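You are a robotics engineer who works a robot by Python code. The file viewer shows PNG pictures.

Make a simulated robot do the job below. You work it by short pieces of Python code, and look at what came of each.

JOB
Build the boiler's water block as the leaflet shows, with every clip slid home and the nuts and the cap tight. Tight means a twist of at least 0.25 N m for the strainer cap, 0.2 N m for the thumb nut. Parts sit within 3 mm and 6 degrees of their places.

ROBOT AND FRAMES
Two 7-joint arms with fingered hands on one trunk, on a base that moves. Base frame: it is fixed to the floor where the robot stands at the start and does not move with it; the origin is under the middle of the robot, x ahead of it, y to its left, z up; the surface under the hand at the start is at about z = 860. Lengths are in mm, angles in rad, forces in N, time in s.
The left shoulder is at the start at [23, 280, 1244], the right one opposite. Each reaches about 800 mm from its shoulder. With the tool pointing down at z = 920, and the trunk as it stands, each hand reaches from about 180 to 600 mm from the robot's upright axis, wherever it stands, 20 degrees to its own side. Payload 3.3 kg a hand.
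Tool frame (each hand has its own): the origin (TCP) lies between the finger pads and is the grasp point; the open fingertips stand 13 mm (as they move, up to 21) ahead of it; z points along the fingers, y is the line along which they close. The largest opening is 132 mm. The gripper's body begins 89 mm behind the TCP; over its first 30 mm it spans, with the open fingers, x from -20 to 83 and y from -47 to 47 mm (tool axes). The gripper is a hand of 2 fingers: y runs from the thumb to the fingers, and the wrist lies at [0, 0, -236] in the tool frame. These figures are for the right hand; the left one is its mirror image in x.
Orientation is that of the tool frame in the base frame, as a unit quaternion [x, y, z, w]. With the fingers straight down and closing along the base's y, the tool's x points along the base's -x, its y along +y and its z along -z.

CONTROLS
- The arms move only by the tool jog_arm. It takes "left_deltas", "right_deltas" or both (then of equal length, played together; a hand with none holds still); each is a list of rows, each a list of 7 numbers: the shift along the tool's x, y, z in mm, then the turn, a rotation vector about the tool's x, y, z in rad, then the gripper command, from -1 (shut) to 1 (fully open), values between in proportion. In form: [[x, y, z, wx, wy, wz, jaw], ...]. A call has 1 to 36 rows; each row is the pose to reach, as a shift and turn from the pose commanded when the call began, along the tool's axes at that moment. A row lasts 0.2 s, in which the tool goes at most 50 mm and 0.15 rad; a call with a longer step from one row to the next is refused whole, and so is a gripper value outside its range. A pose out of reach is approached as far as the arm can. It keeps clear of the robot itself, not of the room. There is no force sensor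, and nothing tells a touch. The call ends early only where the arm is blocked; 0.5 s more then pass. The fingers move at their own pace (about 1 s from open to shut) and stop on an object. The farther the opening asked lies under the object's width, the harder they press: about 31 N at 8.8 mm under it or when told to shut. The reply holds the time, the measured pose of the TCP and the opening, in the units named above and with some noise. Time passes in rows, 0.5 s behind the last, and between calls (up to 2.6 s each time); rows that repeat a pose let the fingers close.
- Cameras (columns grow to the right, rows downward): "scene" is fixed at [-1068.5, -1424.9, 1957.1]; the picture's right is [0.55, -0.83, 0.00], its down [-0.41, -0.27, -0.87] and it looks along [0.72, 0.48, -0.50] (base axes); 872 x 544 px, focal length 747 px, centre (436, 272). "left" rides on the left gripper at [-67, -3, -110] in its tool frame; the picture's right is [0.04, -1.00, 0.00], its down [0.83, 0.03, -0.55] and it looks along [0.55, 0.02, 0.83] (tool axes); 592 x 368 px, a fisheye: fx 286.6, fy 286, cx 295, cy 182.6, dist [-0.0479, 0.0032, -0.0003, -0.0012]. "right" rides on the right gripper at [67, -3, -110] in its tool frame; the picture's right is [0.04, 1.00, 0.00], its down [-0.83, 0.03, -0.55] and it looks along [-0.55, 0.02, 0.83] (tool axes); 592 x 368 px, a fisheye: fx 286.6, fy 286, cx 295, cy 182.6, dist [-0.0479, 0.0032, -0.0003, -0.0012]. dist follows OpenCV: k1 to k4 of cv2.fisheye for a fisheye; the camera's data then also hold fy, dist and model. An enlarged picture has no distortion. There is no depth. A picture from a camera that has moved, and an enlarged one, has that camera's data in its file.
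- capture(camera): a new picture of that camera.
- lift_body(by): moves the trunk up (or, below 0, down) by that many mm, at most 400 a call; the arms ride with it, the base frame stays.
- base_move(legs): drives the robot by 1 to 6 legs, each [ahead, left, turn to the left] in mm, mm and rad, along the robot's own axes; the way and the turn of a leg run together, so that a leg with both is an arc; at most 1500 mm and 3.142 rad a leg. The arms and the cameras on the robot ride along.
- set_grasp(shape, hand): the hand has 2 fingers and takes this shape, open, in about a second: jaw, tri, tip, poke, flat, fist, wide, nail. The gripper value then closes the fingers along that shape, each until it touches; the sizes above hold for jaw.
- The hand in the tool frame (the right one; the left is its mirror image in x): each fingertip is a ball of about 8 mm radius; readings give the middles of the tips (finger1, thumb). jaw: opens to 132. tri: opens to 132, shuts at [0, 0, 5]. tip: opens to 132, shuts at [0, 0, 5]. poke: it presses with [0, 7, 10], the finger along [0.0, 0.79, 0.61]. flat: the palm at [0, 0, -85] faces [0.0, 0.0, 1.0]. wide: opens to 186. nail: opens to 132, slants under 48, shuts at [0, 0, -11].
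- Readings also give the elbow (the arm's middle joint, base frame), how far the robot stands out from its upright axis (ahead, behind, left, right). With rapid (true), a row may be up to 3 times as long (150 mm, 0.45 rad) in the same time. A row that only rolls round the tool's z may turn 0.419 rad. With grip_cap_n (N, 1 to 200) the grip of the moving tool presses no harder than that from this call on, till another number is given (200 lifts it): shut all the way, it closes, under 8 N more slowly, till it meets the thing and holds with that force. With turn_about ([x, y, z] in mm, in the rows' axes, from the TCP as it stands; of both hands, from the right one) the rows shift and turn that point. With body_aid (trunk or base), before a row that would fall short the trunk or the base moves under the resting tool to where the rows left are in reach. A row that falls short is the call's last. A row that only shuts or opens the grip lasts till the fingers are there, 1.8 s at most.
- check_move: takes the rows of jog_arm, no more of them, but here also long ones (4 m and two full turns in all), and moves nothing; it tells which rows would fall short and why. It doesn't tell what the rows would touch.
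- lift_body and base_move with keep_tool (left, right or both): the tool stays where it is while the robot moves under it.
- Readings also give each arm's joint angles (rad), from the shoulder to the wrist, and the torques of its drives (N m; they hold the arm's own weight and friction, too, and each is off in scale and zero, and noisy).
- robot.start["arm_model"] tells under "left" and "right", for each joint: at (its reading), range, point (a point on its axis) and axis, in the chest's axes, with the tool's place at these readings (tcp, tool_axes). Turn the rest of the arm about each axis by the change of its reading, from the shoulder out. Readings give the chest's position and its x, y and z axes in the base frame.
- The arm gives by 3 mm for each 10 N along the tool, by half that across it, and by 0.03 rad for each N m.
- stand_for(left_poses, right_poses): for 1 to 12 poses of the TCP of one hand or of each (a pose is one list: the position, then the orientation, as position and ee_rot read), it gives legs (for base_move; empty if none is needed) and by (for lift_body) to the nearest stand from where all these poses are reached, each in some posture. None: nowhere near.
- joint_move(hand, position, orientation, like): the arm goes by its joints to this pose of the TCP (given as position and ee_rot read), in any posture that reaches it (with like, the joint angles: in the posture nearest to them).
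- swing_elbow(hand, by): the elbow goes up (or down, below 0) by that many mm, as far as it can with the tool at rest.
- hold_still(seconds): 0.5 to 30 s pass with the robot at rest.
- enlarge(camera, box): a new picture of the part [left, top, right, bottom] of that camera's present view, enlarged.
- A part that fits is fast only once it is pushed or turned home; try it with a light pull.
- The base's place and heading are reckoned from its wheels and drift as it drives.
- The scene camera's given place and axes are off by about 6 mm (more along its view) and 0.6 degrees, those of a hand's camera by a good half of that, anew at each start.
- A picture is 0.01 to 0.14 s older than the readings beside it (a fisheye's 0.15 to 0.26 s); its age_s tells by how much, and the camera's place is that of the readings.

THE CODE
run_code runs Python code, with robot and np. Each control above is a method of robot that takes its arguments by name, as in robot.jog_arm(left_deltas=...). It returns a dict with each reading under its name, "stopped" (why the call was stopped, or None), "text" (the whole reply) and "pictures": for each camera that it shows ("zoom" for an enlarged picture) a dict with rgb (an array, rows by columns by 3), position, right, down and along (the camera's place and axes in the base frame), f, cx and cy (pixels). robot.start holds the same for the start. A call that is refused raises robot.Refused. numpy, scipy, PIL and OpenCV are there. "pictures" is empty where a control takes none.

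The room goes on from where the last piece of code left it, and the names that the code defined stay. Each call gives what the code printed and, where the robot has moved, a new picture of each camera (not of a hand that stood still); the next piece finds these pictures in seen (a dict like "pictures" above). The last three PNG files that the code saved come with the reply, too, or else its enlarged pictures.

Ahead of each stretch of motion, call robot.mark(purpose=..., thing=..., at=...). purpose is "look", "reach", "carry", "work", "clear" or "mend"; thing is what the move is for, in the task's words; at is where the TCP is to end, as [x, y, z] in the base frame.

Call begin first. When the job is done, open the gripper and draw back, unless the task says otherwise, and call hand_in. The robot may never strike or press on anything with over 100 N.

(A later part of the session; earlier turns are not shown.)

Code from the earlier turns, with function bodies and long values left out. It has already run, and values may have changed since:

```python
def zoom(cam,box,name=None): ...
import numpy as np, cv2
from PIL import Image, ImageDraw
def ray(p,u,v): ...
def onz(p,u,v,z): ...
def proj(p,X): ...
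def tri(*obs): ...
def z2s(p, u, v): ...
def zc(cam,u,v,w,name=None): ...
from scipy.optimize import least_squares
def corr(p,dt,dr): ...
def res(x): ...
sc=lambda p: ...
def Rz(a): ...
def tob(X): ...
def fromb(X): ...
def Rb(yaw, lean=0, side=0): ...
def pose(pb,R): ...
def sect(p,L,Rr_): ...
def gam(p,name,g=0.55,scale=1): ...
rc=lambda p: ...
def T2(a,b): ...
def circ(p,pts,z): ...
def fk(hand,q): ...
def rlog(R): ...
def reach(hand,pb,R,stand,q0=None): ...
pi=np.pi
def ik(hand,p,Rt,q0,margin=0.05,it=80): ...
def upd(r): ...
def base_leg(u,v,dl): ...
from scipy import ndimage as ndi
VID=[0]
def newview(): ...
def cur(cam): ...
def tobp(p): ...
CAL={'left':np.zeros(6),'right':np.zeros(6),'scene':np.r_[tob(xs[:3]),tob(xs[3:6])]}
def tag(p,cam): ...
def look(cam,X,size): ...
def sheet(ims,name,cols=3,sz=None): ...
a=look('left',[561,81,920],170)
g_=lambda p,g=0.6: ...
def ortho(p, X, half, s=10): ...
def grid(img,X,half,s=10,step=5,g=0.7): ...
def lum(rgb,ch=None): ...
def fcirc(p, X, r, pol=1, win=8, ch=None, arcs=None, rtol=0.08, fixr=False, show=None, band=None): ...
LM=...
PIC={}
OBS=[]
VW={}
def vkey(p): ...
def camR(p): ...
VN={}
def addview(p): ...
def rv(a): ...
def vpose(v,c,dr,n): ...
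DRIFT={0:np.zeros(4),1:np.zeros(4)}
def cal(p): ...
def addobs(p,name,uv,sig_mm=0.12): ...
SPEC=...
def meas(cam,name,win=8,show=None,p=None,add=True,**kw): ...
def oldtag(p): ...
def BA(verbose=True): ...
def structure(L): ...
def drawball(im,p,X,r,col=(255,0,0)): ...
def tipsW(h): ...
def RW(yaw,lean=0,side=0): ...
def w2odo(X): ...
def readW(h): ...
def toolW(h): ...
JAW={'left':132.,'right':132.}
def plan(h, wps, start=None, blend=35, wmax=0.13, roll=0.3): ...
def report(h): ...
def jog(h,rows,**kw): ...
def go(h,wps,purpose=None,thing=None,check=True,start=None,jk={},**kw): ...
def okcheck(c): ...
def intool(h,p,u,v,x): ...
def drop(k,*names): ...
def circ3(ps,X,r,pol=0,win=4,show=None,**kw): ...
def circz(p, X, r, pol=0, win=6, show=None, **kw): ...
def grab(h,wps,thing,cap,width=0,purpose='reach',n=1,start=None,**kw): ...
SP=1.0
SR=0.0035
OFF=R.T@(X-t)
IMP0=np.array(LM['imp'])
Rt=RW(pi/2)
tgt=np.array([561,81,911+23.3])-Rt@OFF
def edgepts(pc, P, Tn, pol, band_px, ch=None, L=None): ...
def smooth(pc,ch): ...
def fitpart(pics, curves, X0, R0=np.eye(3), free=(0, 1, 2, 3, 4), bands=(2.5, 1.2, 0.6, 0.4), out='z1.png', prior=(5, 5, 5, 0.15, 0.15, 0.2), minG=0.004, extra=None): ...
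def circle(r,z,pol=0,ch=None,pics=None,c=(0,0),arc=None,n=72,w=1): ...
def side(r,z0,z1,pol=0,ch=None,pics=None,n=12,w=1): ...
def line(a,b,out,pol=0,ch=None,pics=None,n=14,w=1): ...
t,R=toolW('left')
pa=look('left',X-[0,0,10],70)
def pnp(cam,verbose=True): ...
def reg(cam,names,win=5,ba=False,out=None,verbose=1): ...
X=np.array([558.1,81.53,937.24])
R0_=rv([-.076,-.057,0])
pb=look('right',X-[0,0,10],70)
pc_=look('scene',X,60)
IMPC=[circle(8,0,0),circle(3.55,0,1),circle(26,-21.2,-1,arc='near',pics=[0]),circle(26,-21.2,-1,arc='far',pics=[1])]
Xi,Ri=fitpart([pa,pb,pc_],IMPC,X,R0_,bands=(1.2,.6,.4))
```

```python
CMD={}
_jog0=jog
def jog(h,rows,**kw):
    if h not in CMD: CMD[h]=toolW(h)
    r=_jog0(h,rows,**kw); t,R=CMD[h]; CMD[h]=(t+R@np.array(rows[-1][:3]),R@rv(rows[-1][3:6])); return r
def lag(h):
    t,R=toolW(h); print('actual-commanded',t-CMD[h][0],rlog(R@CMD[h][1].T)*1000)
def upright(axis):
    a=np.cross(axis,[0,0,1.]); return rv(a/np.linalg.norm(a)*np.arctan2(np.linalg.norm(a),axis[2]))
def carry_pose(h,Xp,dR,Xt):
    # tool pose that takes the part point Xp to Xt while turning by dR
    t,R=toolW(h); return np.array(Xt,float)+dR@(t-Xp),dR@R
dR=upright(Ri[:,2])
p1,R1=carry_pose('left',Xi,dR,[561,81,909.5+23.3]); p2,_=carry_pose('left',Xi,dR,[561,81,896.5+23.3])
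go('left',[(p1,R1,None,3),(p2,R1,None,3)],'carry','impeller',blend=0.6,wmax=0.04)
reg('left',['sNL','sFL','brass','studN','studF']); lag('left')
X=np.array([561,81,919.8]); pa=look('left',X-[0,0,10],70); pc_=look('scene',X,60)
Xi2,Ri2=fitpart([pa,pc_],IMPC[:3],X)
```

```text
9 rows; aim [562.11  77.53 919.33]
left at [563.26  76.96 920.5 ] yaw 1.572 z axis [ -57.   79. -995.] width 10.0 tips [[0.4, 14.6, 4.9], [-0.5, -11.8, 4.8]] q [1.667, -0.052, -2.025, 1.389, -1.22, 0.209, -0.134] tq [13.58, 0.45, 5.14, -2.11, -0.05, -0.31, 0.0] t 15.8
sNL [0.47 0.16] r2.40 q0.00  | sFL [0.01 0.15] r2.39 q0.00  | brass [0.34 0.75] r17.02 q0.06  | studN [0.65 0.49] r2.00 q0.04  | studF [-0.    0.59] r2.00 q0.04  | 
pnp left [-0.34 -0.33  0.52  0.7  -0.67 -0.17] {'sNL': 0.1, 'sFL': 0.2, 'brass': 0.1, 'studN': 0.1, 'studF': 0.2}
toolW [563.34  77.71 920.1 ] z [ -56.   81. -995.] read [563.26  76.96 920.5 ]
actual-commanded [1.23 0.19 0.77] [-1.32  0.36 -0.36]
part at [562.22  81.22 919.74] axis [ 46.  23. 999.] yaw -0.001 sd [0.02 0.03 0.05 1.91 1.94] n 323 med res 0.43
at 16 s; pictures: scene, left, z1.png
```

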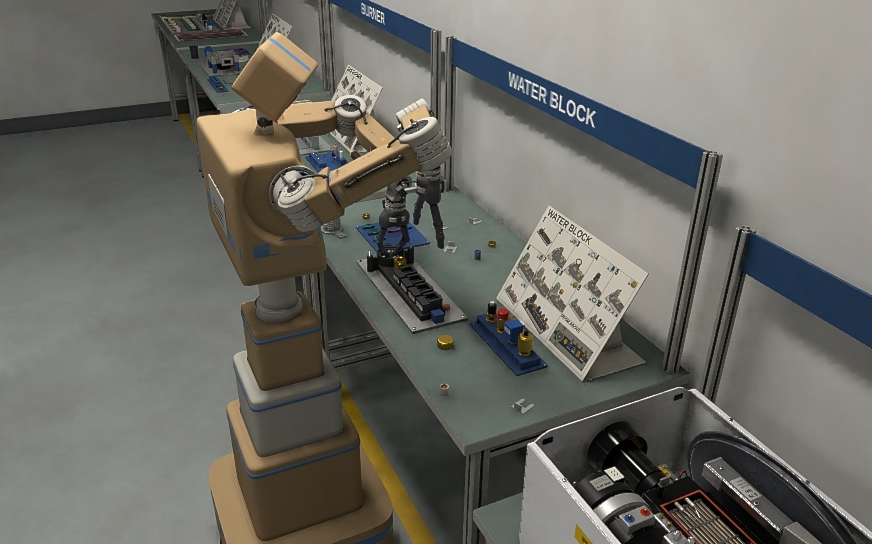

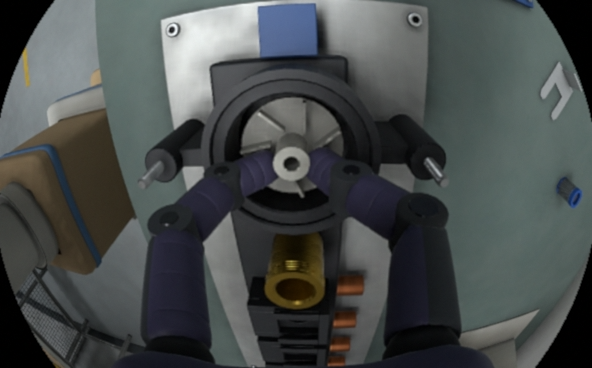

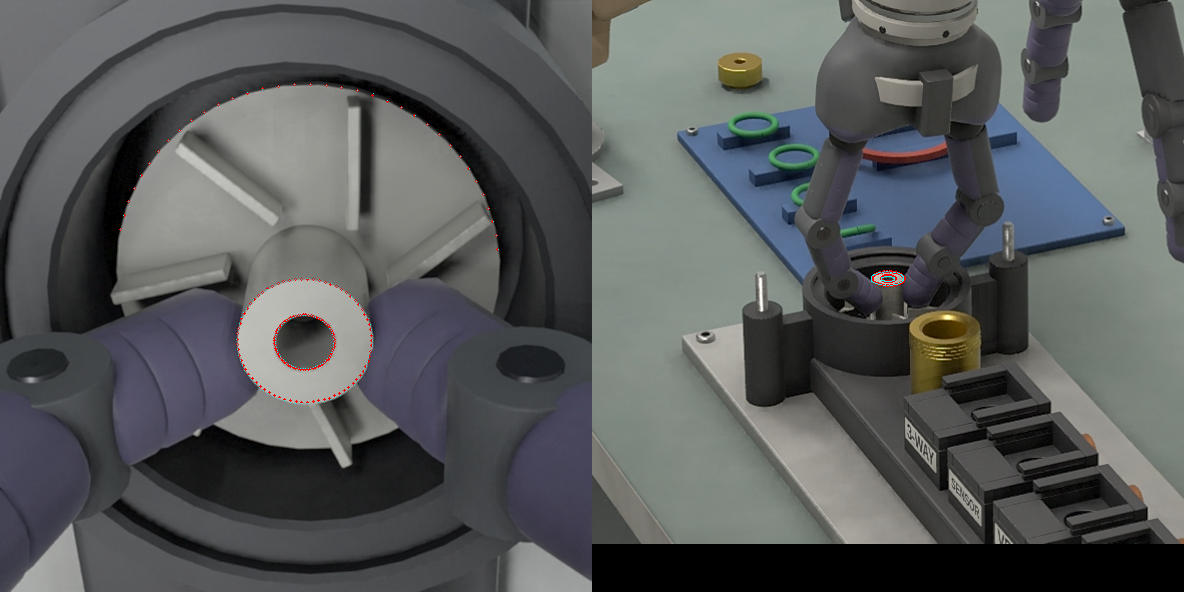

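```python
RED=[1,-.5,-.5]
reg('right',['sNR','brass','studN','sFR'])
pr=look('right',[667,326,874],110); ps=look('scene',[667,326,874],100); pl=PIC['left',1,'red']
sh=[]
print(circ3([pl,ps,pr],[667,326,875],35.5,-1,ch=RED,show=sh,rtol=.04))
print(circ3([pl,ps,pr],[667,326,875],30.5,1,ch=RED,show=sh,rtol=.04))
sheet(sh,'z1.png',3); sheet([pl,pr],'z2.png')
```

```text
sNR [0.68 1.84] r2.35 q0.01  | brass [0.25 2.21] r17.07 q0.05  | studN [-0.05  2.19] r2.00 q0.01  | sFR [0.57 2.17] r2.28 q0.00  | 
pnp right [-0.26 -0.81  0.18 -2.81  0.88 -1.99] {'sNR': 0.2, 'brass': 0.5, 'studN': 0.4, 'sFR': 0.3}
toolW [ 554.19 -202.15 1116.41] z [   -4.    -1. -1000.] read [ 554.22 -202.97 1115.5 ]
(array([667.17, 324.83, 875.67]), [36.62, 37.86, 36.12], [0.21, 1.09, 1.29])
(array([667.43, 324.19, 875.27]), [30.21, 28.76, 30.27], [0.48, 0.48, 0.87])
at 16 s; pictures: z1.png, z2.png
```

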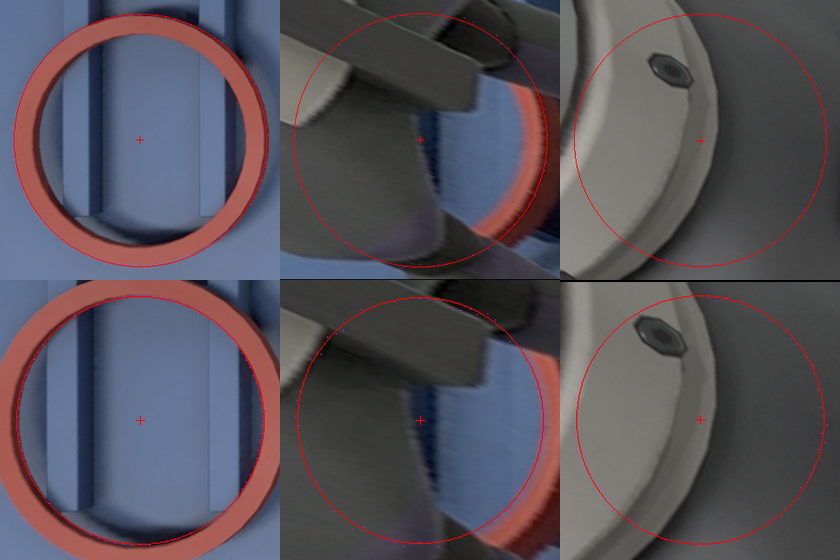

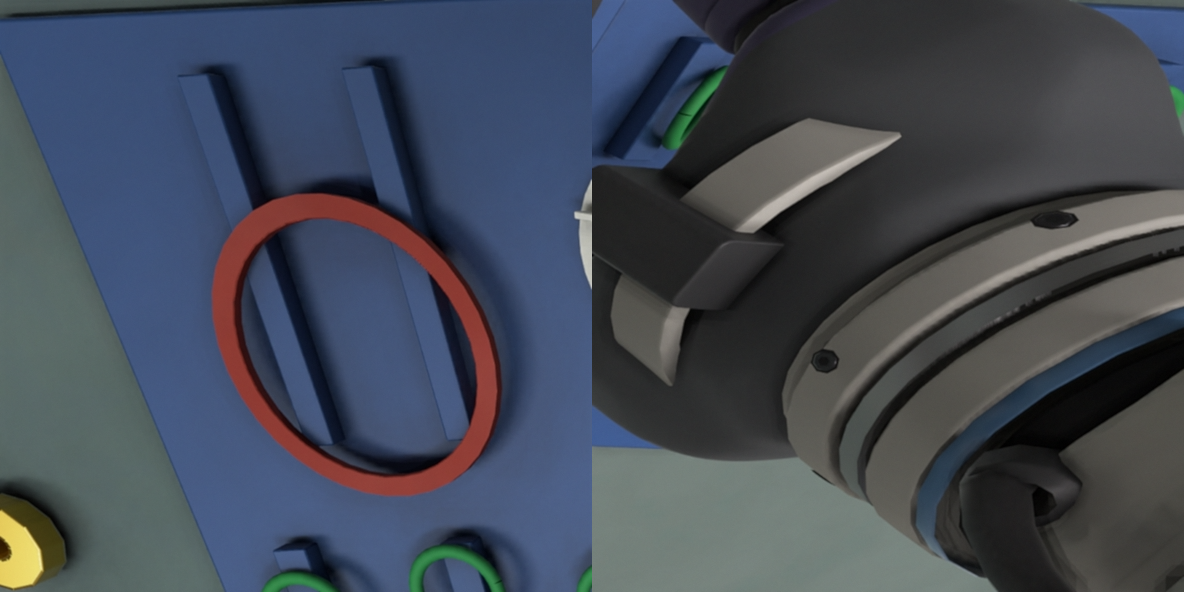

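```python
def release(h,width,thing,up=None,n=2,cap=None,R=None,speed=15):
    t,R0_=toolW(h); rows=[[0,0,0,0,0,0,width/66-1]]*n; JAW[h]=width; end=t
    if up is not None:
        r2,poses=plan(h,[(t+np.array(up,float),R,None,speed)]); rows=rows+r2; end=poses[-1][0]
    robot.mark(purpose='clear',thing=thing,at=[float(x) for x in w2odo(end)])
    jog(h,rows,**({} if cap is None else dict(grip_cap_n=cap))); report(h)
release('left',28,'impeller',up=[0,0,38])
t,R=toolW('left')
go('left',[([600,190,972],RW(pi*.68),60,40),([667.3,325,935],RW(5*pi/6),95,35)],'reach','red seal ring',blend=60)
```

```text
left at [563.74  77.14 959.7 ] yaw 1.572 z axis [ -57.   79. -995.] width 28.6 tips [[-0.3, 22.0, 4.3], [0.0, -22.7, 4.7]] q [1.754, -0.037, -1.995, 1.442, -1.251, 0.272, -0.11] tq [13.25, -0.45, 5.9, -2.13, -0.27, 0.02, -0.08] t 18.2
11 rows; aim [667.3 325.  935. ]
left at [666.22 324.71 936.8 ] yaw 2.619 z axis [    2.    -2. -1000.] width 92.7 tips [[0.3, 56.0, 5.0], [-0.2, -55.6, 4.0]] q [1.672, 0.503, -2.063, 1.122, -1.192, 0.262, 0.124] tq [14.86, -1.3, 5.21, -1.61, -0.09, -0.16, -0.02] t 21.7
at 22 s; pictures: scene, left
```

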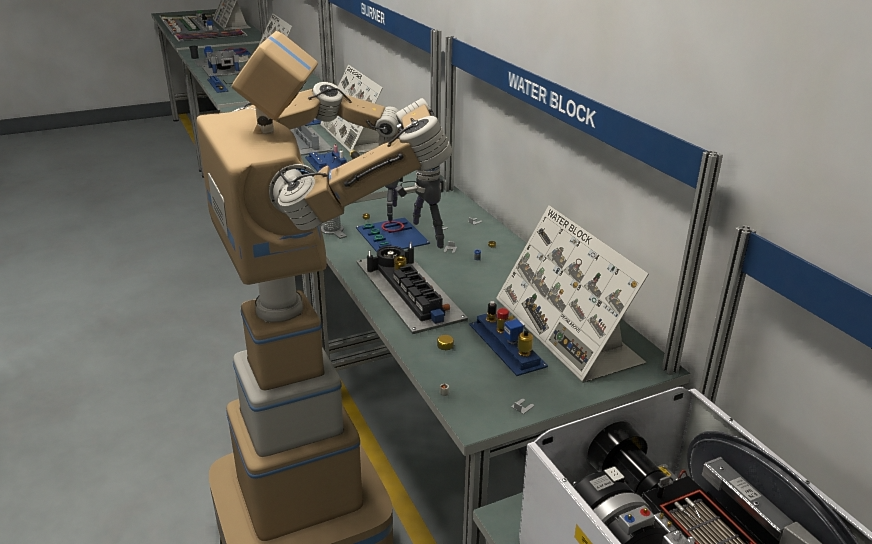

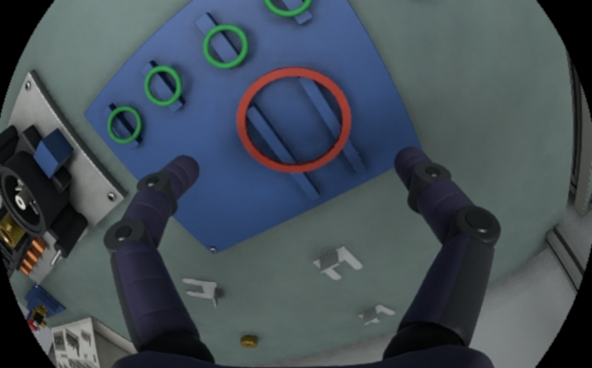

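```python
LM['imp']=IMP0
reg('right',['sNR','brass','studN','sFR'])
X=np.array([561,81,911.8]); pb=look('right',X,90); pc_=look('scene',X,60)
fitpart([pb,pc_],[circle(8,0,0),circle(3.55,0,1)],X,free=(0,1,2),out='z1.png')
GRN=[-.6,1,-.5]
LM.update(g2=np.array([597,271,873.5]),g3=np.array([602,319,873.5]),g4=np.array([600,367,873.5]))
for k in('g2','g3','g4'): SPEC[k]=dict(r=12.6,pol=-1,ch=GRN,rtol=.05)
sh=[]
for k in('g2','g3','g4'):
    print(k,meas('left',k,p=PIC['left',1,k],show=sh,win=6),meas('scene',k,show=sh,win=6))
for k in('g2','g3'): print(k,meas('left',k,show=sh,win=6))
sheet(sh,'z3.png',4)
reg('left',['sNL','sFL','tS2'],ba=True)
lag('left'); print(LM['g2'],LM['g3'],LM['g4'])
ims=[];TP=[]
for cam in('left','right','scene'):
    p=look(cam,toolW('left')[0],150); TP.append(p); im=g_(p)
    for t in tipsW('left'): drawball(im,cal(p),t,8)
    ims.append(im)
sheet(ims,'z2.png')
```

```text
sNR [0.11 0.87] r2.36 q0.00  | brass [-0.62  0.16] r17.00 q0.04  | studN [-3.4   2.42] r2.00 q0.13 DROPPED | sFR [-0.4   1.19] r2.28 q0.00  | 
pnp right [-0.17 -0.36  1.03 -0.96 -0.53 -1.97] {'sNR': 0.1, 'brass': 0.1, 'sFR': 0.2}
toolW [ 554.06 -200.91 1116.51] z [   -3.    -1. -1000.] read [ 553.45 -201.56 1116.4 ]
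part at [561.04  81.18 914.61] axis [   0.    0. 1000.] yaw 0.000 sd [0.05 0.13 0.13] n 288 med res 0.43
g2 (array([596.22, 269.38, 873.5 ]), np.float64(14.259093178358402), np.float64(0.08789788787773753)) (array([595.42, 266.37, 873.5 ]), np.float64(13.23104480385085), np.float64(0.18357821091163296))
g3 (array([602.  , 318.48, 873.5 ]), np.float64(14.31608263845282), np.float64(0.11198205435220984)) (array([600.94, 315.55, 873.5 ]), np.float64(13.166158707657972), np.float64(0.24897969544943188))
g4 (array([595.78, 366.31, 873.5 ]), np.float64(14.312991440929371), np.float64(0.09811834764181832)) (array([594.8 , 363.15, 873.5 ]), np.float64(13.274045766862328), np.float64(0.18593776766177875))
g2 (array([596.86, 267.47, 873.5 ]), np.float64(14.438991427022426), np.float64(0.07224137895553817))
g3 (array([602.58, 316.99, 873.5 ]), np.float64(14.285193775434795), np.float64(0.03898339663604091))
sNL [-0.23 -2.43] r2.11 q0.11 DROPPED | sFL [ 0.9  -2.43] r2.41 q0.01  | tS2 [ 1.64 -2.2 ] r1.61 q0.03  | 
rms 0.55 worst [(('scene', 0), 'g2', np.float64(1.8)), (('left', 1), 'shaft', np.float64(1.8)), (('right', 0), 'brass', np.float64(1.3)), (('scene', 0), 'g4', np.float64(1.2))]
left [-0.02  0.05  1.19] [2.61 3.32 1.49] sd [0.68 1.06 1.42] [1.75 2.06 2.46]
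right [-0.42  0.36 -1.17] [-5.25 -4.96 -2.07] sd [0.95 1.43 1.51] [1.84 2.14 2.56]
scene [-3.34  4.02 -0.95] [  5.51 -12.06  -4.29] sd [2.37 1.59 3.28] [0.87 1.49 0.6 ]
stand 0 [-2.2   1.41 -2.1  -0.  ]
stand 1 [-1.7   0.61 10.86  0.  ]
('left', 1) [ 0.61  0.47  0.45 -1.11  1.33 -1.03]
('left', 2) [-0.75 -0.86 -0.24  0.49  0.53 -0.09]
('left', 3) [ 1.02  0.32 -0.71  1.82 -0.53  2.74]
('left', 4) [-0.29 -0.46  0.24 -0.86 -0.78 -0.56]
('left', 5) [-0.34 -0.49  0.56  0.16 -0.56  0.09]
('left', 7) [-0.21  1.1  -0.48 -0.06  1.11 -0.9 ]
('right', 0) [-0.    0.   -0.19  1.51 -2.52 -0.02]
('right', 1) [ 0.09  0.64 -0.16 -0.35  0.12  1.51]
('right', 4) [ 0.01 -0.35 -0.19 -1.38  0.41 -0.68]
('right', 5) [-0.13 -0.35 -0.07 -1.45  0.51 -0.7 ]
('right', 7) [-0.01 -0.01  0.8   0.72 -0.78 -0.61]
toolW [666.33 326.04 934.98] z [   -1.    -0. -1000.] read [665.69 324.93 936.8 ]
actual-commanded [1.25 0.92 1.34] [-2.21  0.72  0.45]
[596.11 269.28 872.95] [601.83 318.68 872.56] [595.57 366.69 872.41]
at 22 s; pictures: z1.png, z3.png
```

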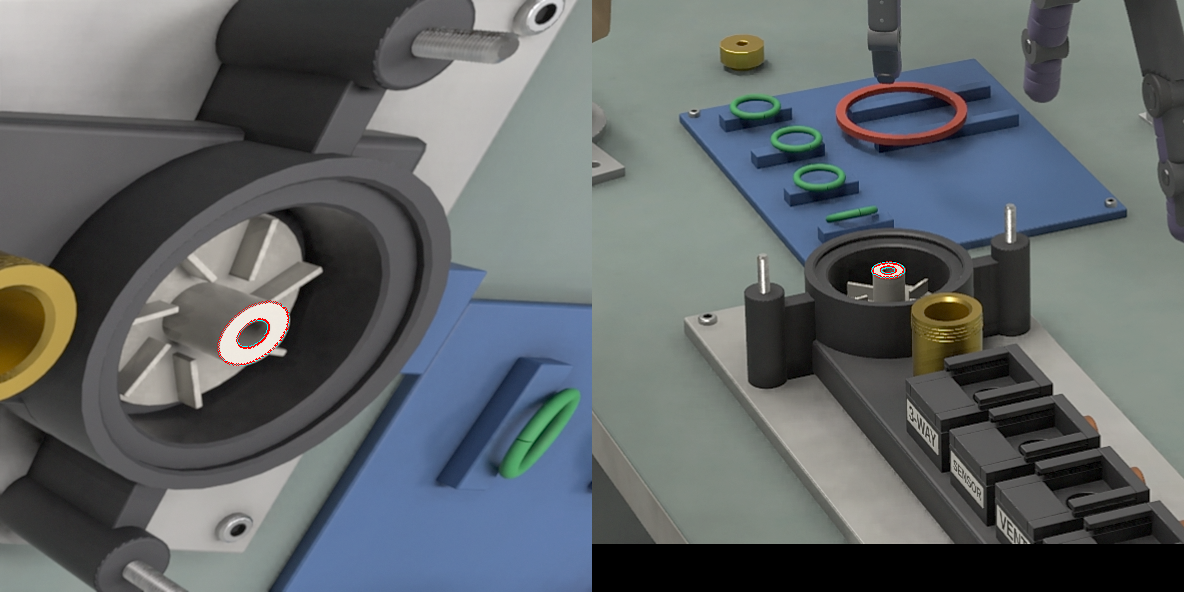

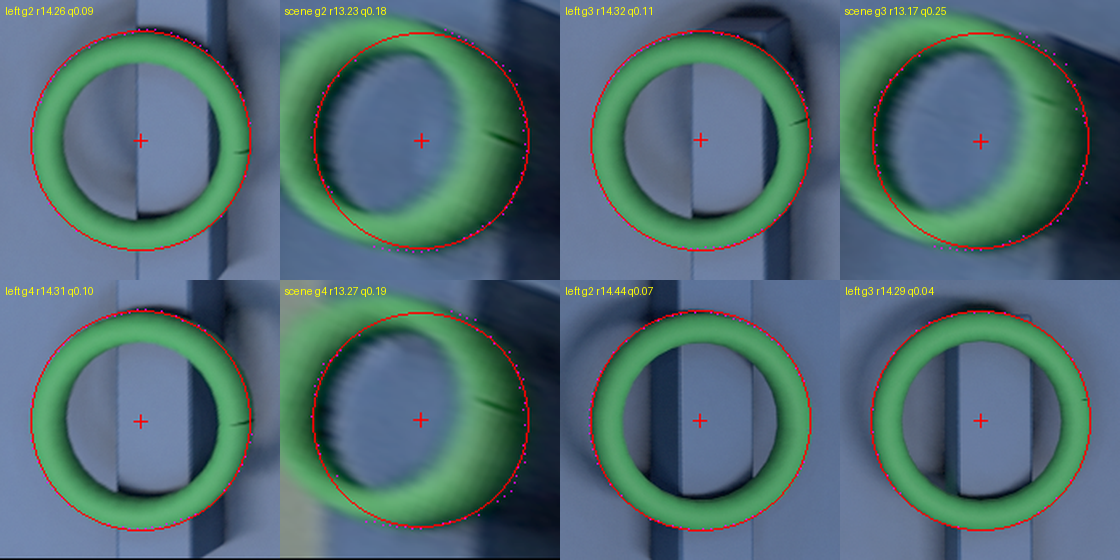

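```python
drop(('scene',0),'g2','g3','g4')
for k in('g2','g3','g4'): SPEC[k]['r']=14.3
_st1=structure
def structure(L):
    o=_st1(L)
    if 'g4' in L: o+=[(L['g2'][2]-L['g3'][2])/.05,(L['g4'][2]-L['g3'][2])/.05]
    return o
BA(1); print(LM['g2'],LM['g3'],LM['g4'],LM['tS1'],LM['rim'],LM['brass'],LM['b1'],LM['studN'],LM['sNL'],toolW('left')[0])
ims=[];TP=[]
for i in(0,1):
  for cam in('left','right','scene'):
    X=tipsW('left')[i]; p=look(cam,X,45); TP.append(p); im=g_(p); pc=cal(p); drawball(im,pc,X,8)
    if cam=='scene':
        c=proj(pc,X); im=im.crop((int(c[0]-60),int(c[1]-70),int(c[0]+60),int(c[1]+50))).resize((592,592),Image.BICUBIC)
    ims.append(im)
sheet(ims,'z2.png')
```

```text
rms 0.38 worst [(('left', 1), 'shaft', np.float64(1.9)), (('right', 0), 'brass', np.float64(1.2)), (('scene', 0), 'brass', np.float64(0.9)), (('right', 0), 'studN', np.float64(0.8))]
left [-0.39 -0.02  1.22] [3.1  3.74 1.28] sd [0.71 1.06 1.42] [1.75 2.07 2.46]
right [-0.18  0.29 -1.13] [-4.98 -4.8  -2.3 ] sd [0.95 1.43 1.51] [1.85 2.14 2.57]
scene [-3.83  5.01 -0.42] [  4.97 -12.17  -4.57] sd [2.4  1.61 3.25] [0.87 1.49 0.62]
stand 0 [-1.93  1.23 -2.27 -0.  ]
stand 1 [-1.49  0.48 10.58  0.  ]
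('left', 1) [ 0.21  0.27  0.61 -0.24  1.41 -0.83]
('left', 2) [-0.75 -0.49 -0.18  0.09  0.49  0.21]
('left', 3) [ 1.11  0.48 -0.67  2.   -0.27  2.57]
('left', 4) [-0.17 -0.28  0.21 -1.23 -0.49 -0.69]
('left', 5) [-0.24 -0.34  0.51  0.01 -0.41  0.09]
('left', 7) [-0.09  0.39 -0.67  1.9   1.19 -0.89]
('right', 0) [-0.    0.   -0.12  1.78 -2.31 -0.02]
('right', 1) [ 0.16  0.62 -0.18 -0.35  0.33  1.6 ]
('right', 4) [-0.02 -0.34 -0.21 -1.47  0.38 -0.65]
('right', 5) [-0.16 -0.33 -0.09 -1.55  0.47 -0.67]
('right', 7) [-0.04  0.02  0.78  0.57 -0.83 -0.61]
[596.36 269.19 873.93] [602.09 318.25 873.93] [595.9  365.99 873.93] [567.94 389.05 866.5 ] [561.    81.   916.89] [561.     6.01 929.56] [561.   -50.01 909.06] [495.01  81.   937.56] [489.02 150.97 870.53] [666.74 325.29 934.72]
at 22 s; pictures: z2.png
```

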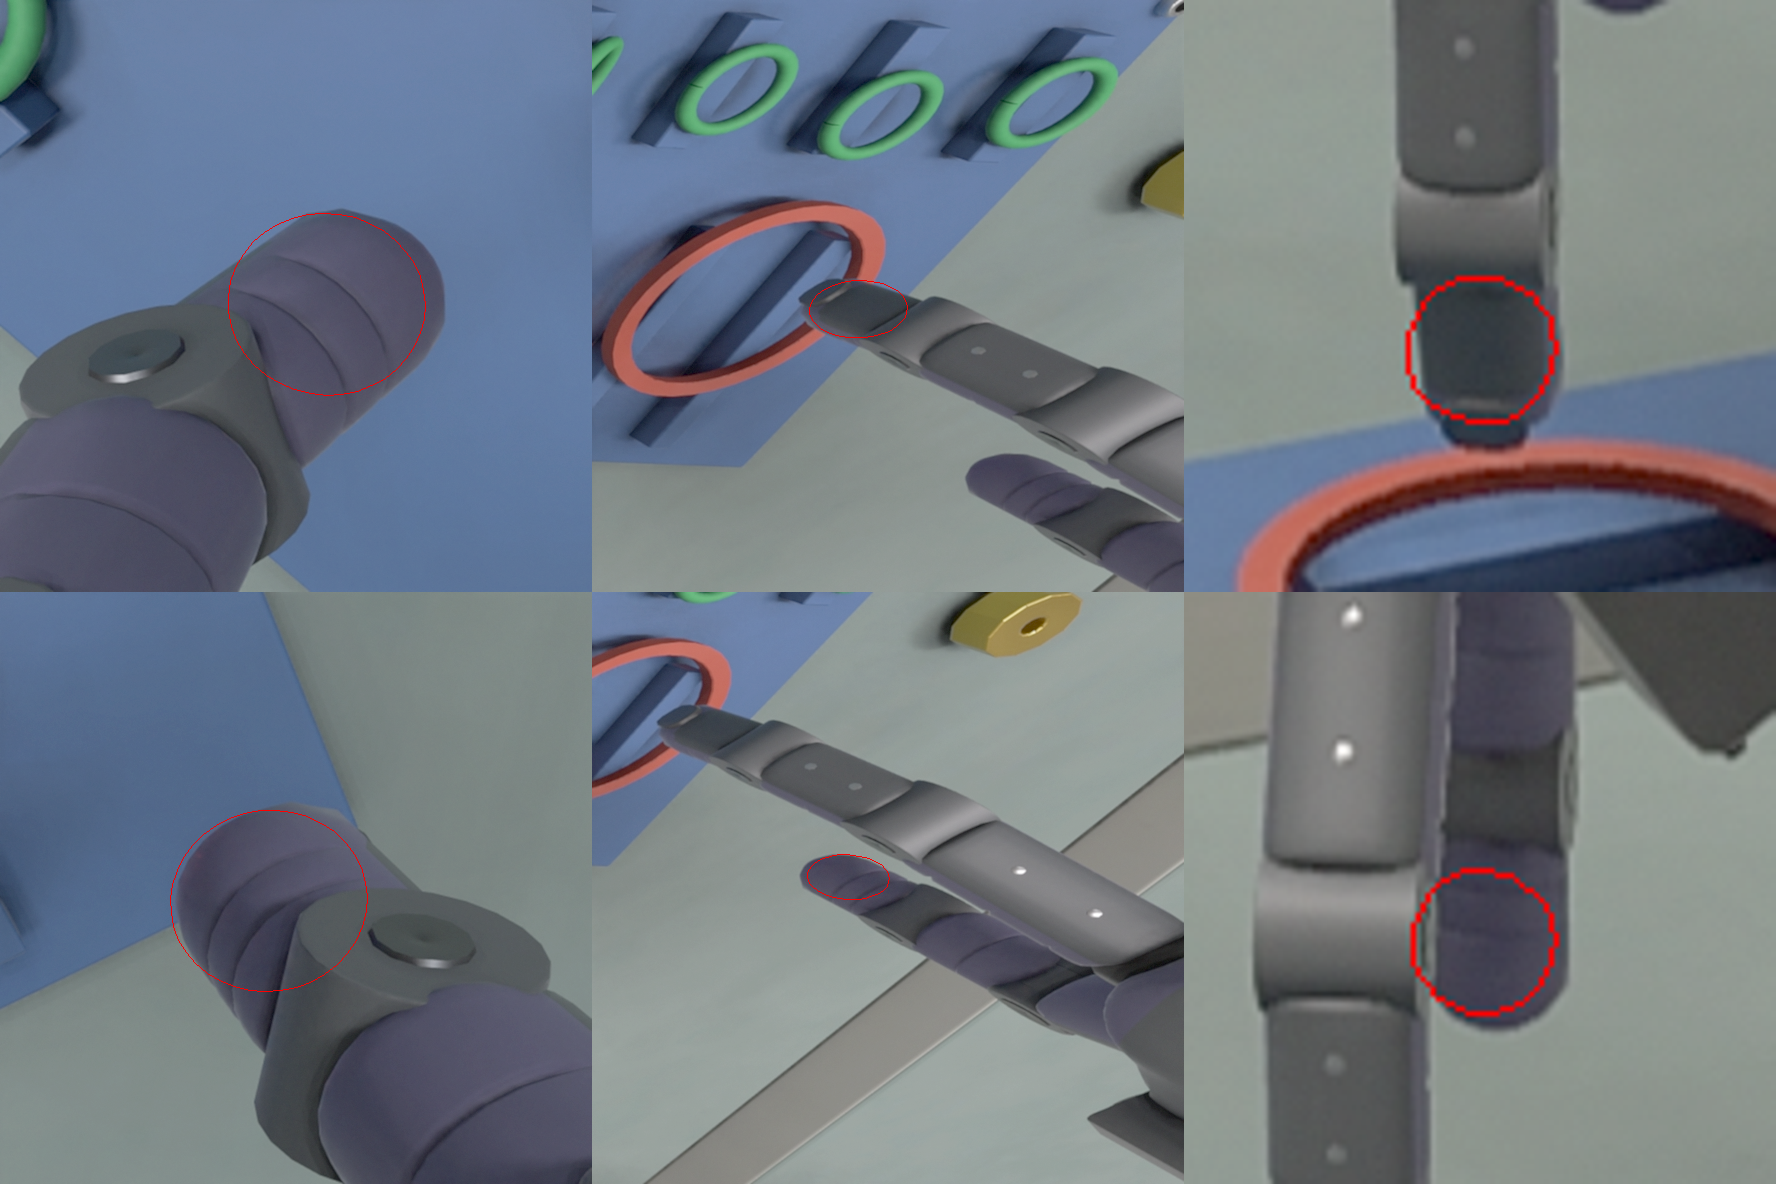

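```python
def profile(p,C,z,r0,r1,ang,ch=None):
    pc=cal(p); r=np.arange(r0,r1,.05); out=[]
    for a_ in ang:
        P=np.c_[C[0]+r*np.cos(np.radians(a_)),C[1]+r*np.sin(np.radians(a_)),np.full_like(r,z)]; uv=proj(pc,P)
        out.append(ndi.map_coordinates(lum(pc['rgb'],ch),[uv[:,1],uv[:,0]],order=1))
    return r,np.array(out)
im=grid(ortho(cal(a),[561,81,916.9],46,12),[561,81,916.9],46,12,g=.6); d=ImageDraw.Draw(im); c=46*12
for rr in(37,42): d.arc([c-rr*12,c-rr*12,c+rr*12,c+rr*12],0,20,fill=(255,0,0)); d.arc([c-rr*12,c-rr*12,c+rr*12,c+rr*12],200,240,fill=(255,0,0)); d.arc([c-rr*12,c-rr*12,c+rr*12,c+rr*12],100,120,fill=(255,0,0))
im.save('z2.png')
pl2=look('left',[667,325,876],100); ps=look('scene',[667,326,874],100)
for ro,ri in((36.0,30.8),(36.3,31.0)):
    REDC=[circle(ro,0,-1,RED,arc='far'),circle(ri,0,1,RED,arc='near'),circle(ro,-4,-1,RED,arc='near'),circle(ri,-4,1,RED,arc='far')]
    Xr,Rr_=fitpart([pl2,pl,ps],REDC,[667.3,325,876])
```

```text
part at [666.87 325.19 875.99] axis [  -6.   -9. 1000.] yaw -0.000 sd [0.03 0.03 0.05 1.65 1.96] n 430 med res 0.55
part at [667.01 325.23 875.86] axis [   8.   -3. 1000.] yaw 0.000 sd [0.03 0.03 0.04 1.6  1.9 ] n 432 med res 0.49
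at 22 s; pictures: z2.png, z1.png
```

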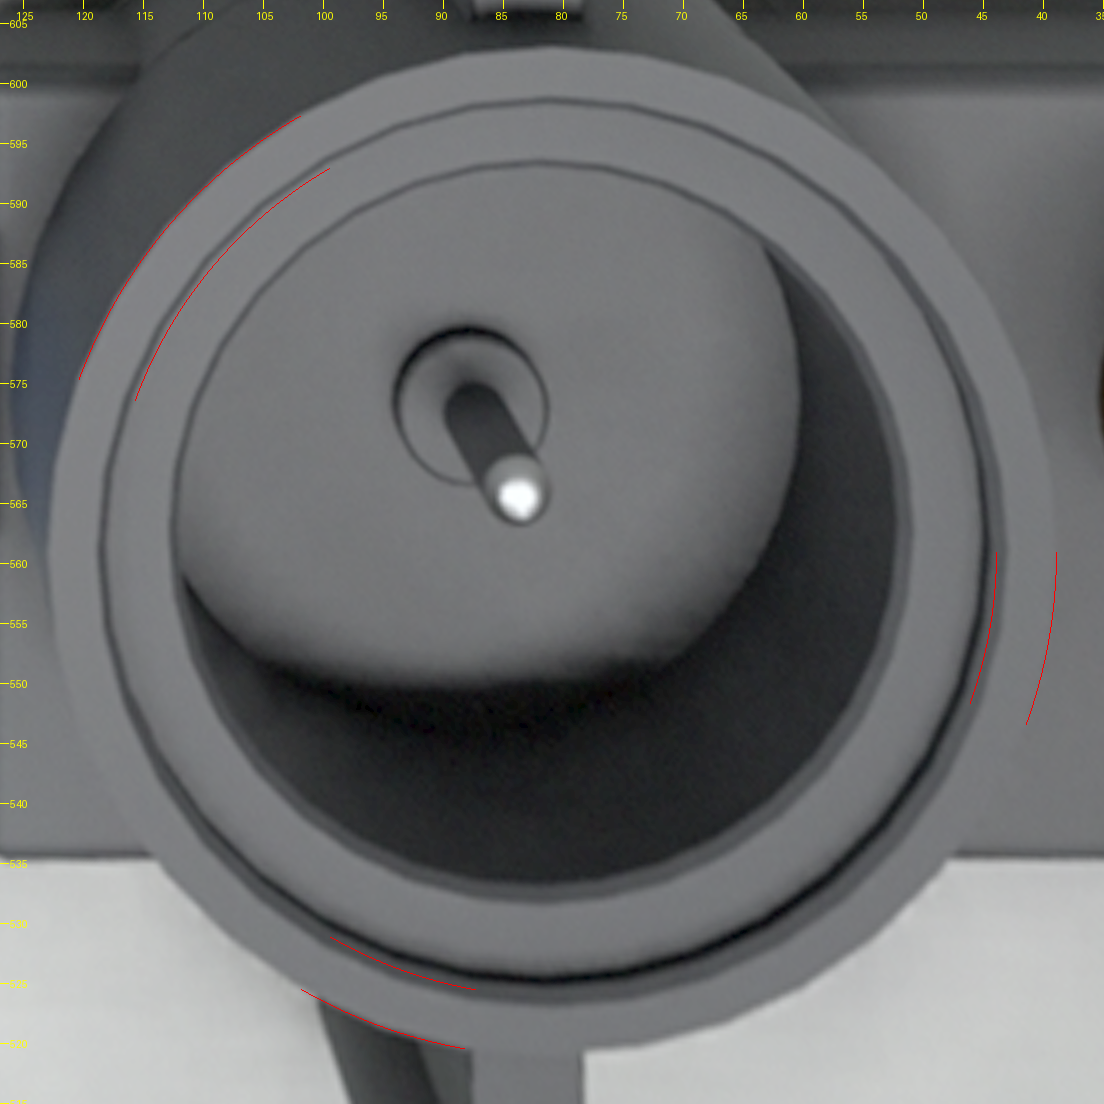

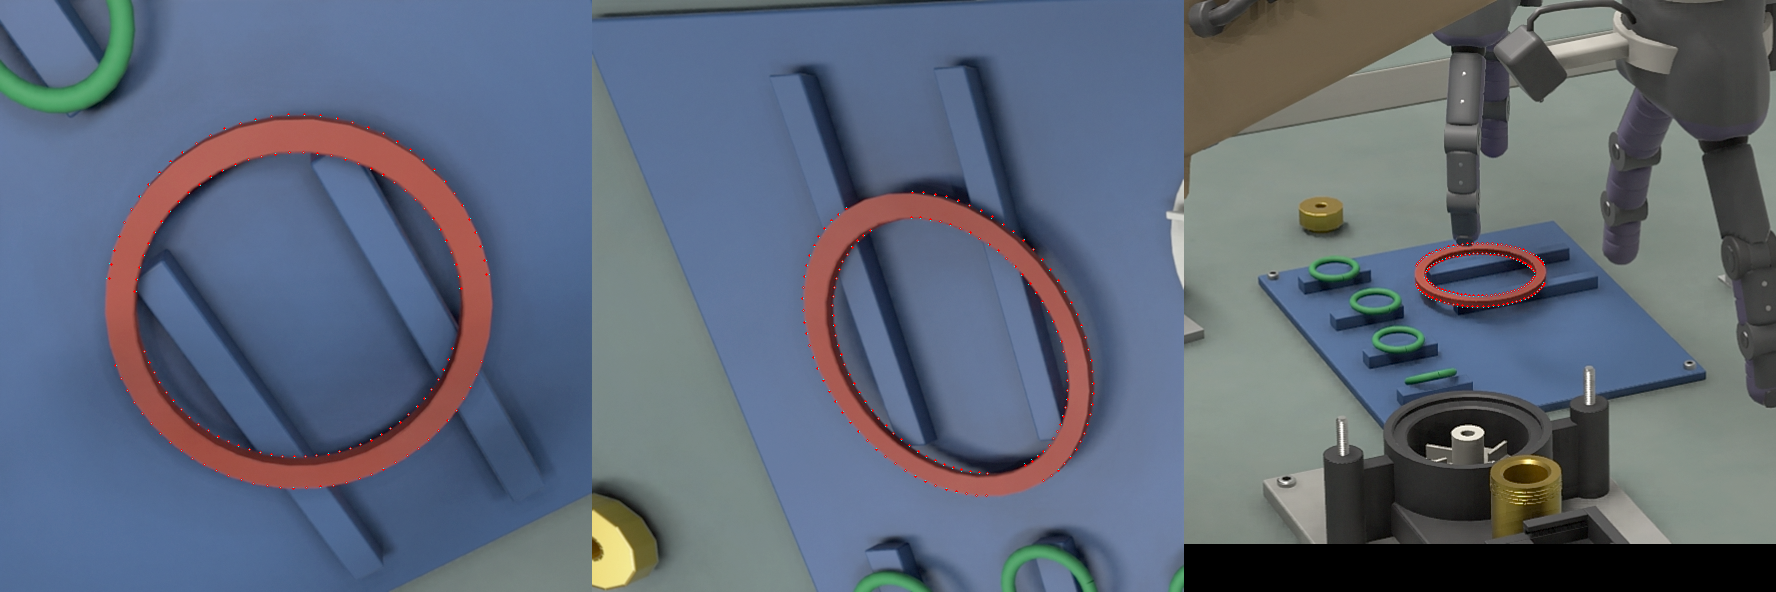

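```python
Rt=RW(5*pi/6)
grab('left',[(np.array([667.0,325.2,881.2]),Rt,86,15)],'red seal ring',6)
reg('left',['sFL','tS2','g2','g3']); lag('left')
pl2=look('left',[667,325,876],110); ps=look('scene',[667,326,874],100)
Xr,Rr_=fitpart([pl2,ps],REDC,[667,325.2,876])
```

```text
8 rows; aim [667.  325.2 881.2]
left at [665.8  324.42 881.9 ] yaw 2.619 z axis [    2.    -4. -1000.] width 65.3 tips [[0.3, 35.3, 5.1], [0.3, -47.0, 4.8]] q [1.539, 0.463, -2.079, 1.018, -1.089, 0.234, 0.096] tq [14.39, -0.37, 4.26, -2.14, -0.05, -0.03, -0.06] t 25.3
sFL [1.41 1.43] r2.37 q0.04  | tS2 [1.16 1.68] r1.60 q0.03  | g2 [1.33 1.49] r14.41 q0.14 DROPPED | g3 [1.29 1.41] r14.16 q0.05  | 
pnp left [-1.25 -1.37  0.18  0.39 -0.26 -0.92] {'sFL': 0.4, 'tS2': 0.3, 'g3': 0.3}
toolW [665.02 323.53 879.34] z [   -1.    -0. -1000.] read [665.8  324.42 881.9 ]
actual-commanded [-0.37 -1.51 -0.78] [-0.51  1.8  -0.31]
part at [669.19 328.7  875.85] axis [   8.    3. 1000.] yaw -0.000 sd [0.04 0.04 0.07 2.21 1.95] n 260 med res 0.37
at 25 s; pictures: scene, left, z1.png
```

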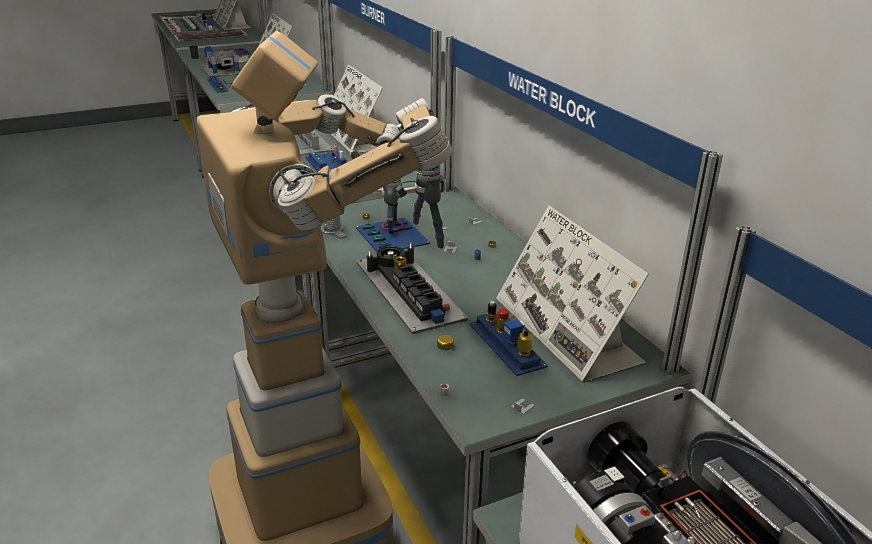

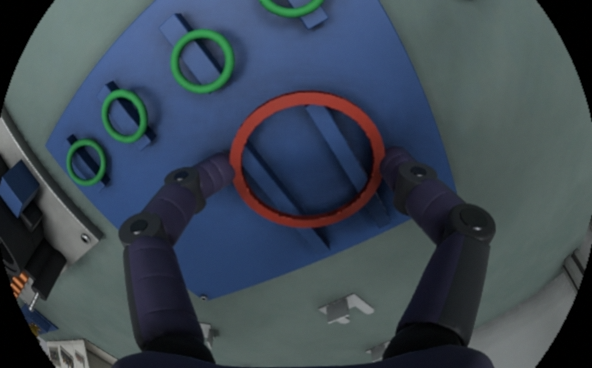

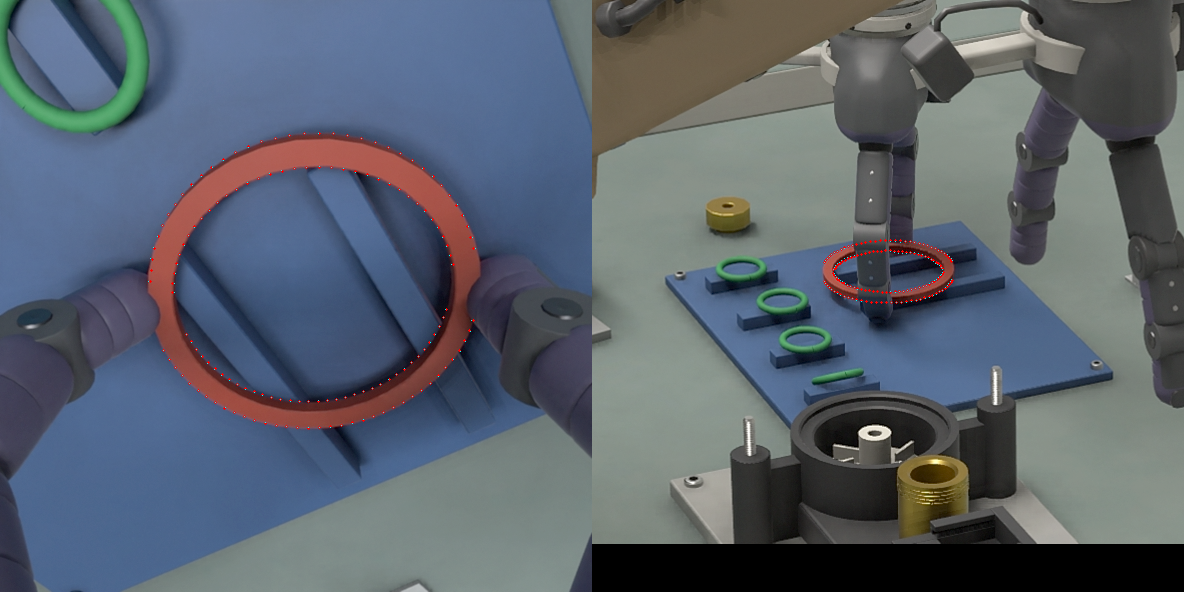

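```python
t,R=toolW('left'); OFF=R.T@(Xr-t); print(OFF)
Rt=RW(5*pi/6); tgt=np.array([561,81,937.])-Rt@(OFF*[1,.5,1])
go('left',[(t+[0,0,12],Rt,None,8),(t+[-5,-12,85],Rt,None,25),(tgt+[0,0,26],Rt,None,38),(tgt,Rt,None,12)],'carry','red seal ring',blend=[3,40,12])
```

```text
[ 1.03 -6.57  3.48]
15 rows; aim [558.47  78.67 940.48]
left at [559.16  82.82 943.2 ] yaw 2.620 z axis [   -2.    -2. -1000.] width 65.3 tips [[0.3, 35.3, 5.1], [0.3, -47.0, 4.8]] q [1.703, 0.093, -1.946, 1.609, -1.199, 0.108, 0.988] tq [12.62, 0.41, 5.84, -1.37, -0.04, -0.07, -0.04] t 29.3
at 29 s; pictures: scene, left
```

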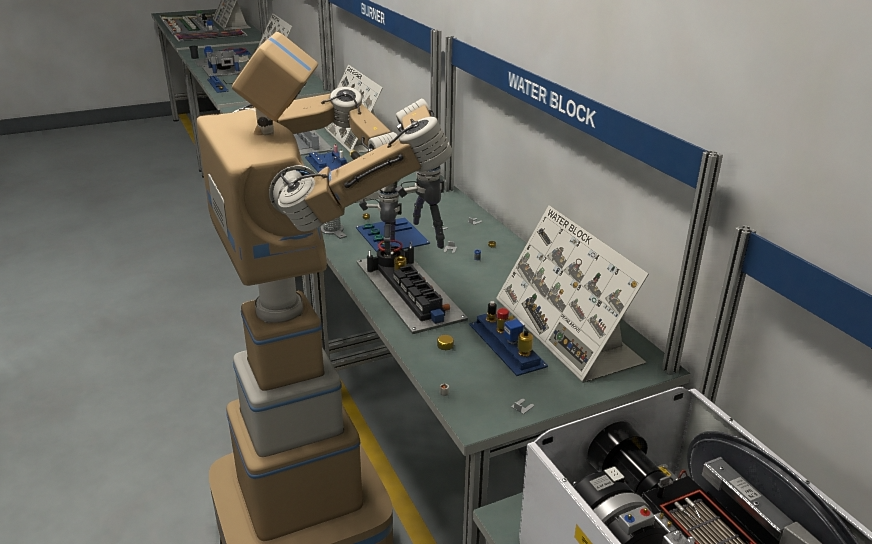

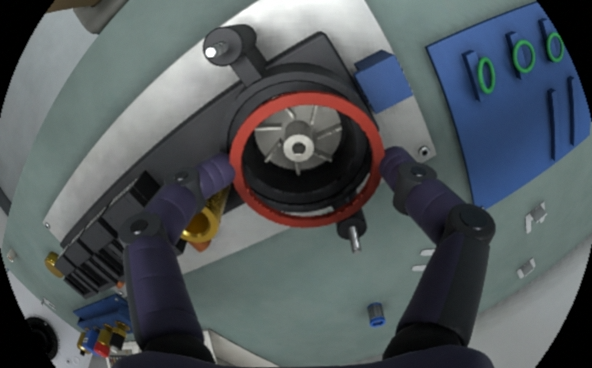

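```python
reg('left',['studN','studF','sFL','sNR','g2']); lag('left')
reg('right',['sNR','brass','sFR'])
t,R=toolW('left'); X=t+R@OFF
pl2=look('left',X,110); ps=look('scene',X,100); pr=look('right',X,110)
Xr,Rr_=fitpart([pl2,pr,ps],REDC,X)
```

```text
studN [0.78 2.19] r2.00 q0.03  | studF [-3.62  3.34] r2.00 q0.07  | sFL [1.65 2.55] r2.40 q0.00  | sNR [ 0.15 -0.61] r2.28 q0.04  | g2 [1.31 3.12] r14.80 q0.25 DROPPED | 
pnp left [-0.55 -2.55  0.03  3.07  1.74  1.65] {'studN': 0.8, 'studF': 25.8, 'sFL': 6.8, 'sNR': 1.0}
toolW [558.58  80.53 942.03] z [   -4.    -1. -1000.] read [559.16  82.82 943.2 ]
actual-commanded [-0.22  0.42  1.08] [-1.4   6.04  0.94]
sNR [ 0.37 -0.03] r2.35 q0.00  | brass [ 0.09 -0.77] r16.98 q0.05  | sFR [ 0.06 -0.05] r2.28 q0.01  | 
pnp right [-0.22 -0.04  0.79  0.56  0.39 -0.05] {'sNR': 0.2, 'brass': 0.1, 'sFR': 0.1}
toolW [ 553.55 -201.64 1116.08] z [   -2.     2. -1000.] read [ 553.53 -200.95 1116.7 ]
part at [562.88  85.36 937.9 ] axis [   1.    6. 1000.] yaw -0.000 sd [0.04 0.04 0.05 1.89 1.96] n 347 med res 0.66
at 29 s; pictures: z1.png
```

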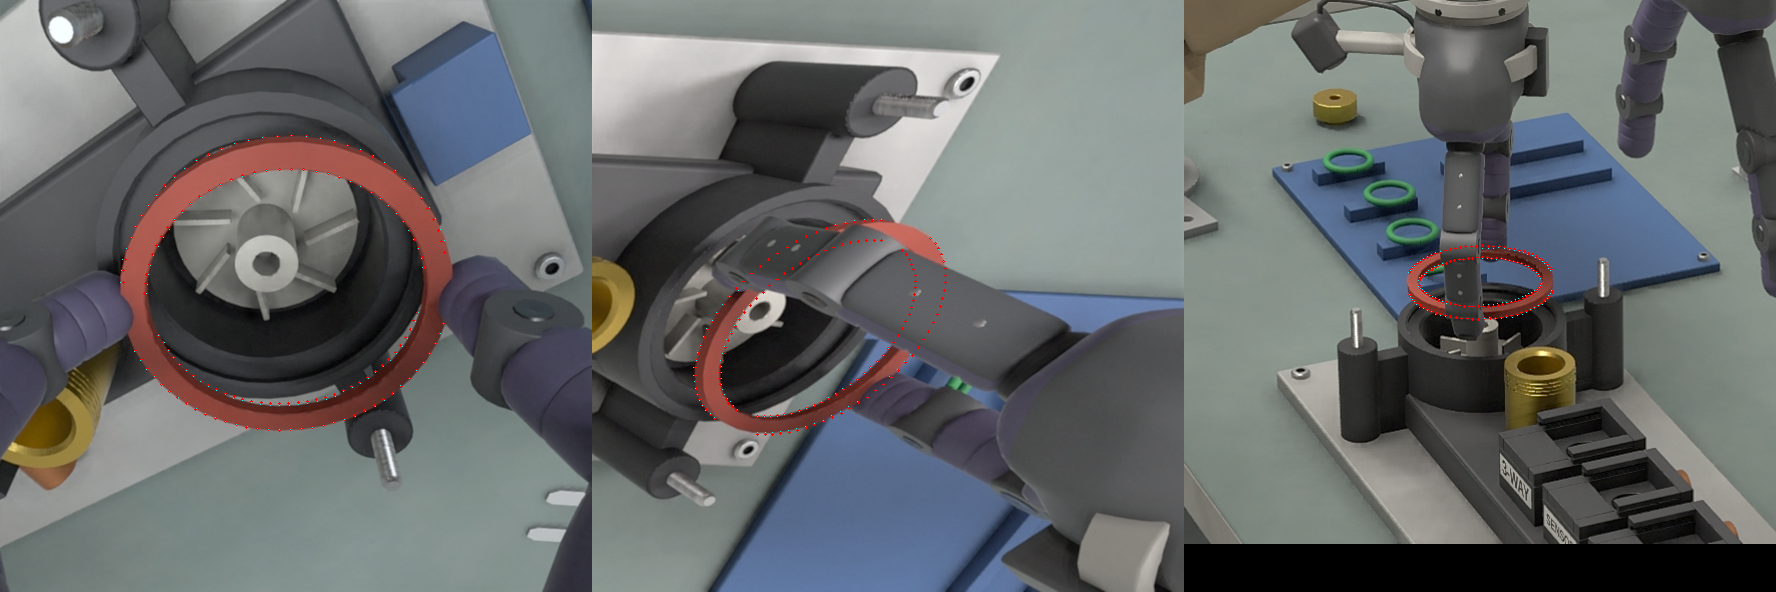

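```python
def _pnp(v,cam,ob,n0):
    def f(n):
        pos,R=vpose(v,CAL[cam],DRIFT[v['stand']],n); P=(np.array([LM[o[1]] for o in ob])-pos)@R; P/=np.linalg.norm(P,axis=1)[:,None]
        r=((P-np.array([o[2] for o in ob]))/np.array([o[3] for o in ob])[:,None]).ravel(); f.r=np.linalg.norm(r.reshape(-1,3),axis=1)
        return np.r_[r,n/np.array([SP]*3+[SR]*3)]
    s=least_squares(f,n0,x_scale=[1]*3+[.003]*3); f(s.x); return s.x,f.r,s.cost
def pnp(cam,verbose=True):
    k=(cam,VID[0]); v=VW[k]
    while True:
        ob=[o for o in OBS if o[0]==k]; x,r,c=_pnp(v,cam,ob,VN[k])
        if r.max()<2.5 or len(ob)<3: break
        i=int(np.argmin([_pnp(v,cam,ob[:j]+ob[j+1:],x)[2] for j in range(len(ob))])); print('reject',ob[i][1]); drop(k,ob[i][1])
    VN[k]=x
    if verbose: print('pnp',cam,x*[1,1,1,1000,1000,1000],{o[1]:round(float(e),1) for o,e in zip(ob,r)})
LM['hub']=np.array([561.04,81.18,914.9]); SPEC['hub']=dict(r=8,pol=-1,rtol=.03)
meas('left','hub',p=pl2); meas('scene','hub'); drop(('scene',0),'hub')
pnp('left'); lag('left')
Xr,Rr_=fitpart([pl2,pr,ps],REDC,Xr,out=None)
t,R=toolW('left'); print(t,R.T@(Xr-t))
dR=upright(Rr_[:,2]); dR=np.eye(3)
p1,R1=carry_pose('left',Xr,dR,[561,81,933]); p2,_=carry_pose('left',Xr,dR,[561,81,929.5])
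go('left',[(p1,R1,None,4),(p2,R1,None,3)],'carry','red seal ring',blend=2)
reg('left',['studN','hub','sFL','sNR']); lag('left')
X=np.array([561,81,929.5]); pl2=look('left',X,110); ps=look('scene',X,100)
Xr,Rr_=fitpart([pl2,ps],REDC,X)
```

```text
reject studF
pnp left [-0.87 -2.75 -1.04  1.13 -0.2   1.42] {'studN': 0.9, 'sFL': 0.4, 'sNR': 0.4, 'hub': 1.4}
actual-commanded [-0.34 -0.01  0.18] [-3.34  4.1   0.71]
part at [562.59  85.17 937.87] axis [   7.    3. 1000.] yaw -0.000 sd [0.04 0.04 0.06 1.87 1.93] n 347 med res 0.62
[558.47  80.1  941.13] [ 1.05 -6.46  3.24]
5 rows; aim [556.88  75.94 932.76]
left at [557.29  76.21 934.3 ] yaw 2.620 z axis [   -2.    -2. -1000.] width 65.3 tips [[0.3, 35.3, 5.1], [0.3, -47.0, 4.8]] q [1.682, 0.07, -1.951, 1.587, -1.19, 0.096, 0.99] tq [13.07, -0.03, 5.93, -1.14, -0.07, -0.11, 0.0] t 30.8
studN [-0.17  0.69] r2.00 q0.00  | hub [-0.08  0.87] r7.99 q0.01  | sFL [0.08 0.62] r2.39 q0.00  | sNR [-0.76 -1.11] r2.27 q0.04  | 
pnp left [ 0.05 -1.04 -0.33  1.42 -0.69  1.37] {'studN': 0.8, 'hub': 1.4, 'sFL': 0.4, 'sNR': 0.2}
toolW [557.9   75.34 932.96] z [   -2.    -2. -1000.] read [557.29  76.21 934.3 ]
actual-commanded [ 0.65 -0.64  0.4 ] [-2.96  3.64  1.19]
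part at [562.08  80.37 929.4 ] axis [  13.    8. 1000.] yaw -0.000 sd [0.05 0.05 0.07 2.39 2.18] n 260 med res 0.58
at 31 s; pictures: scene, left, z1.png
```

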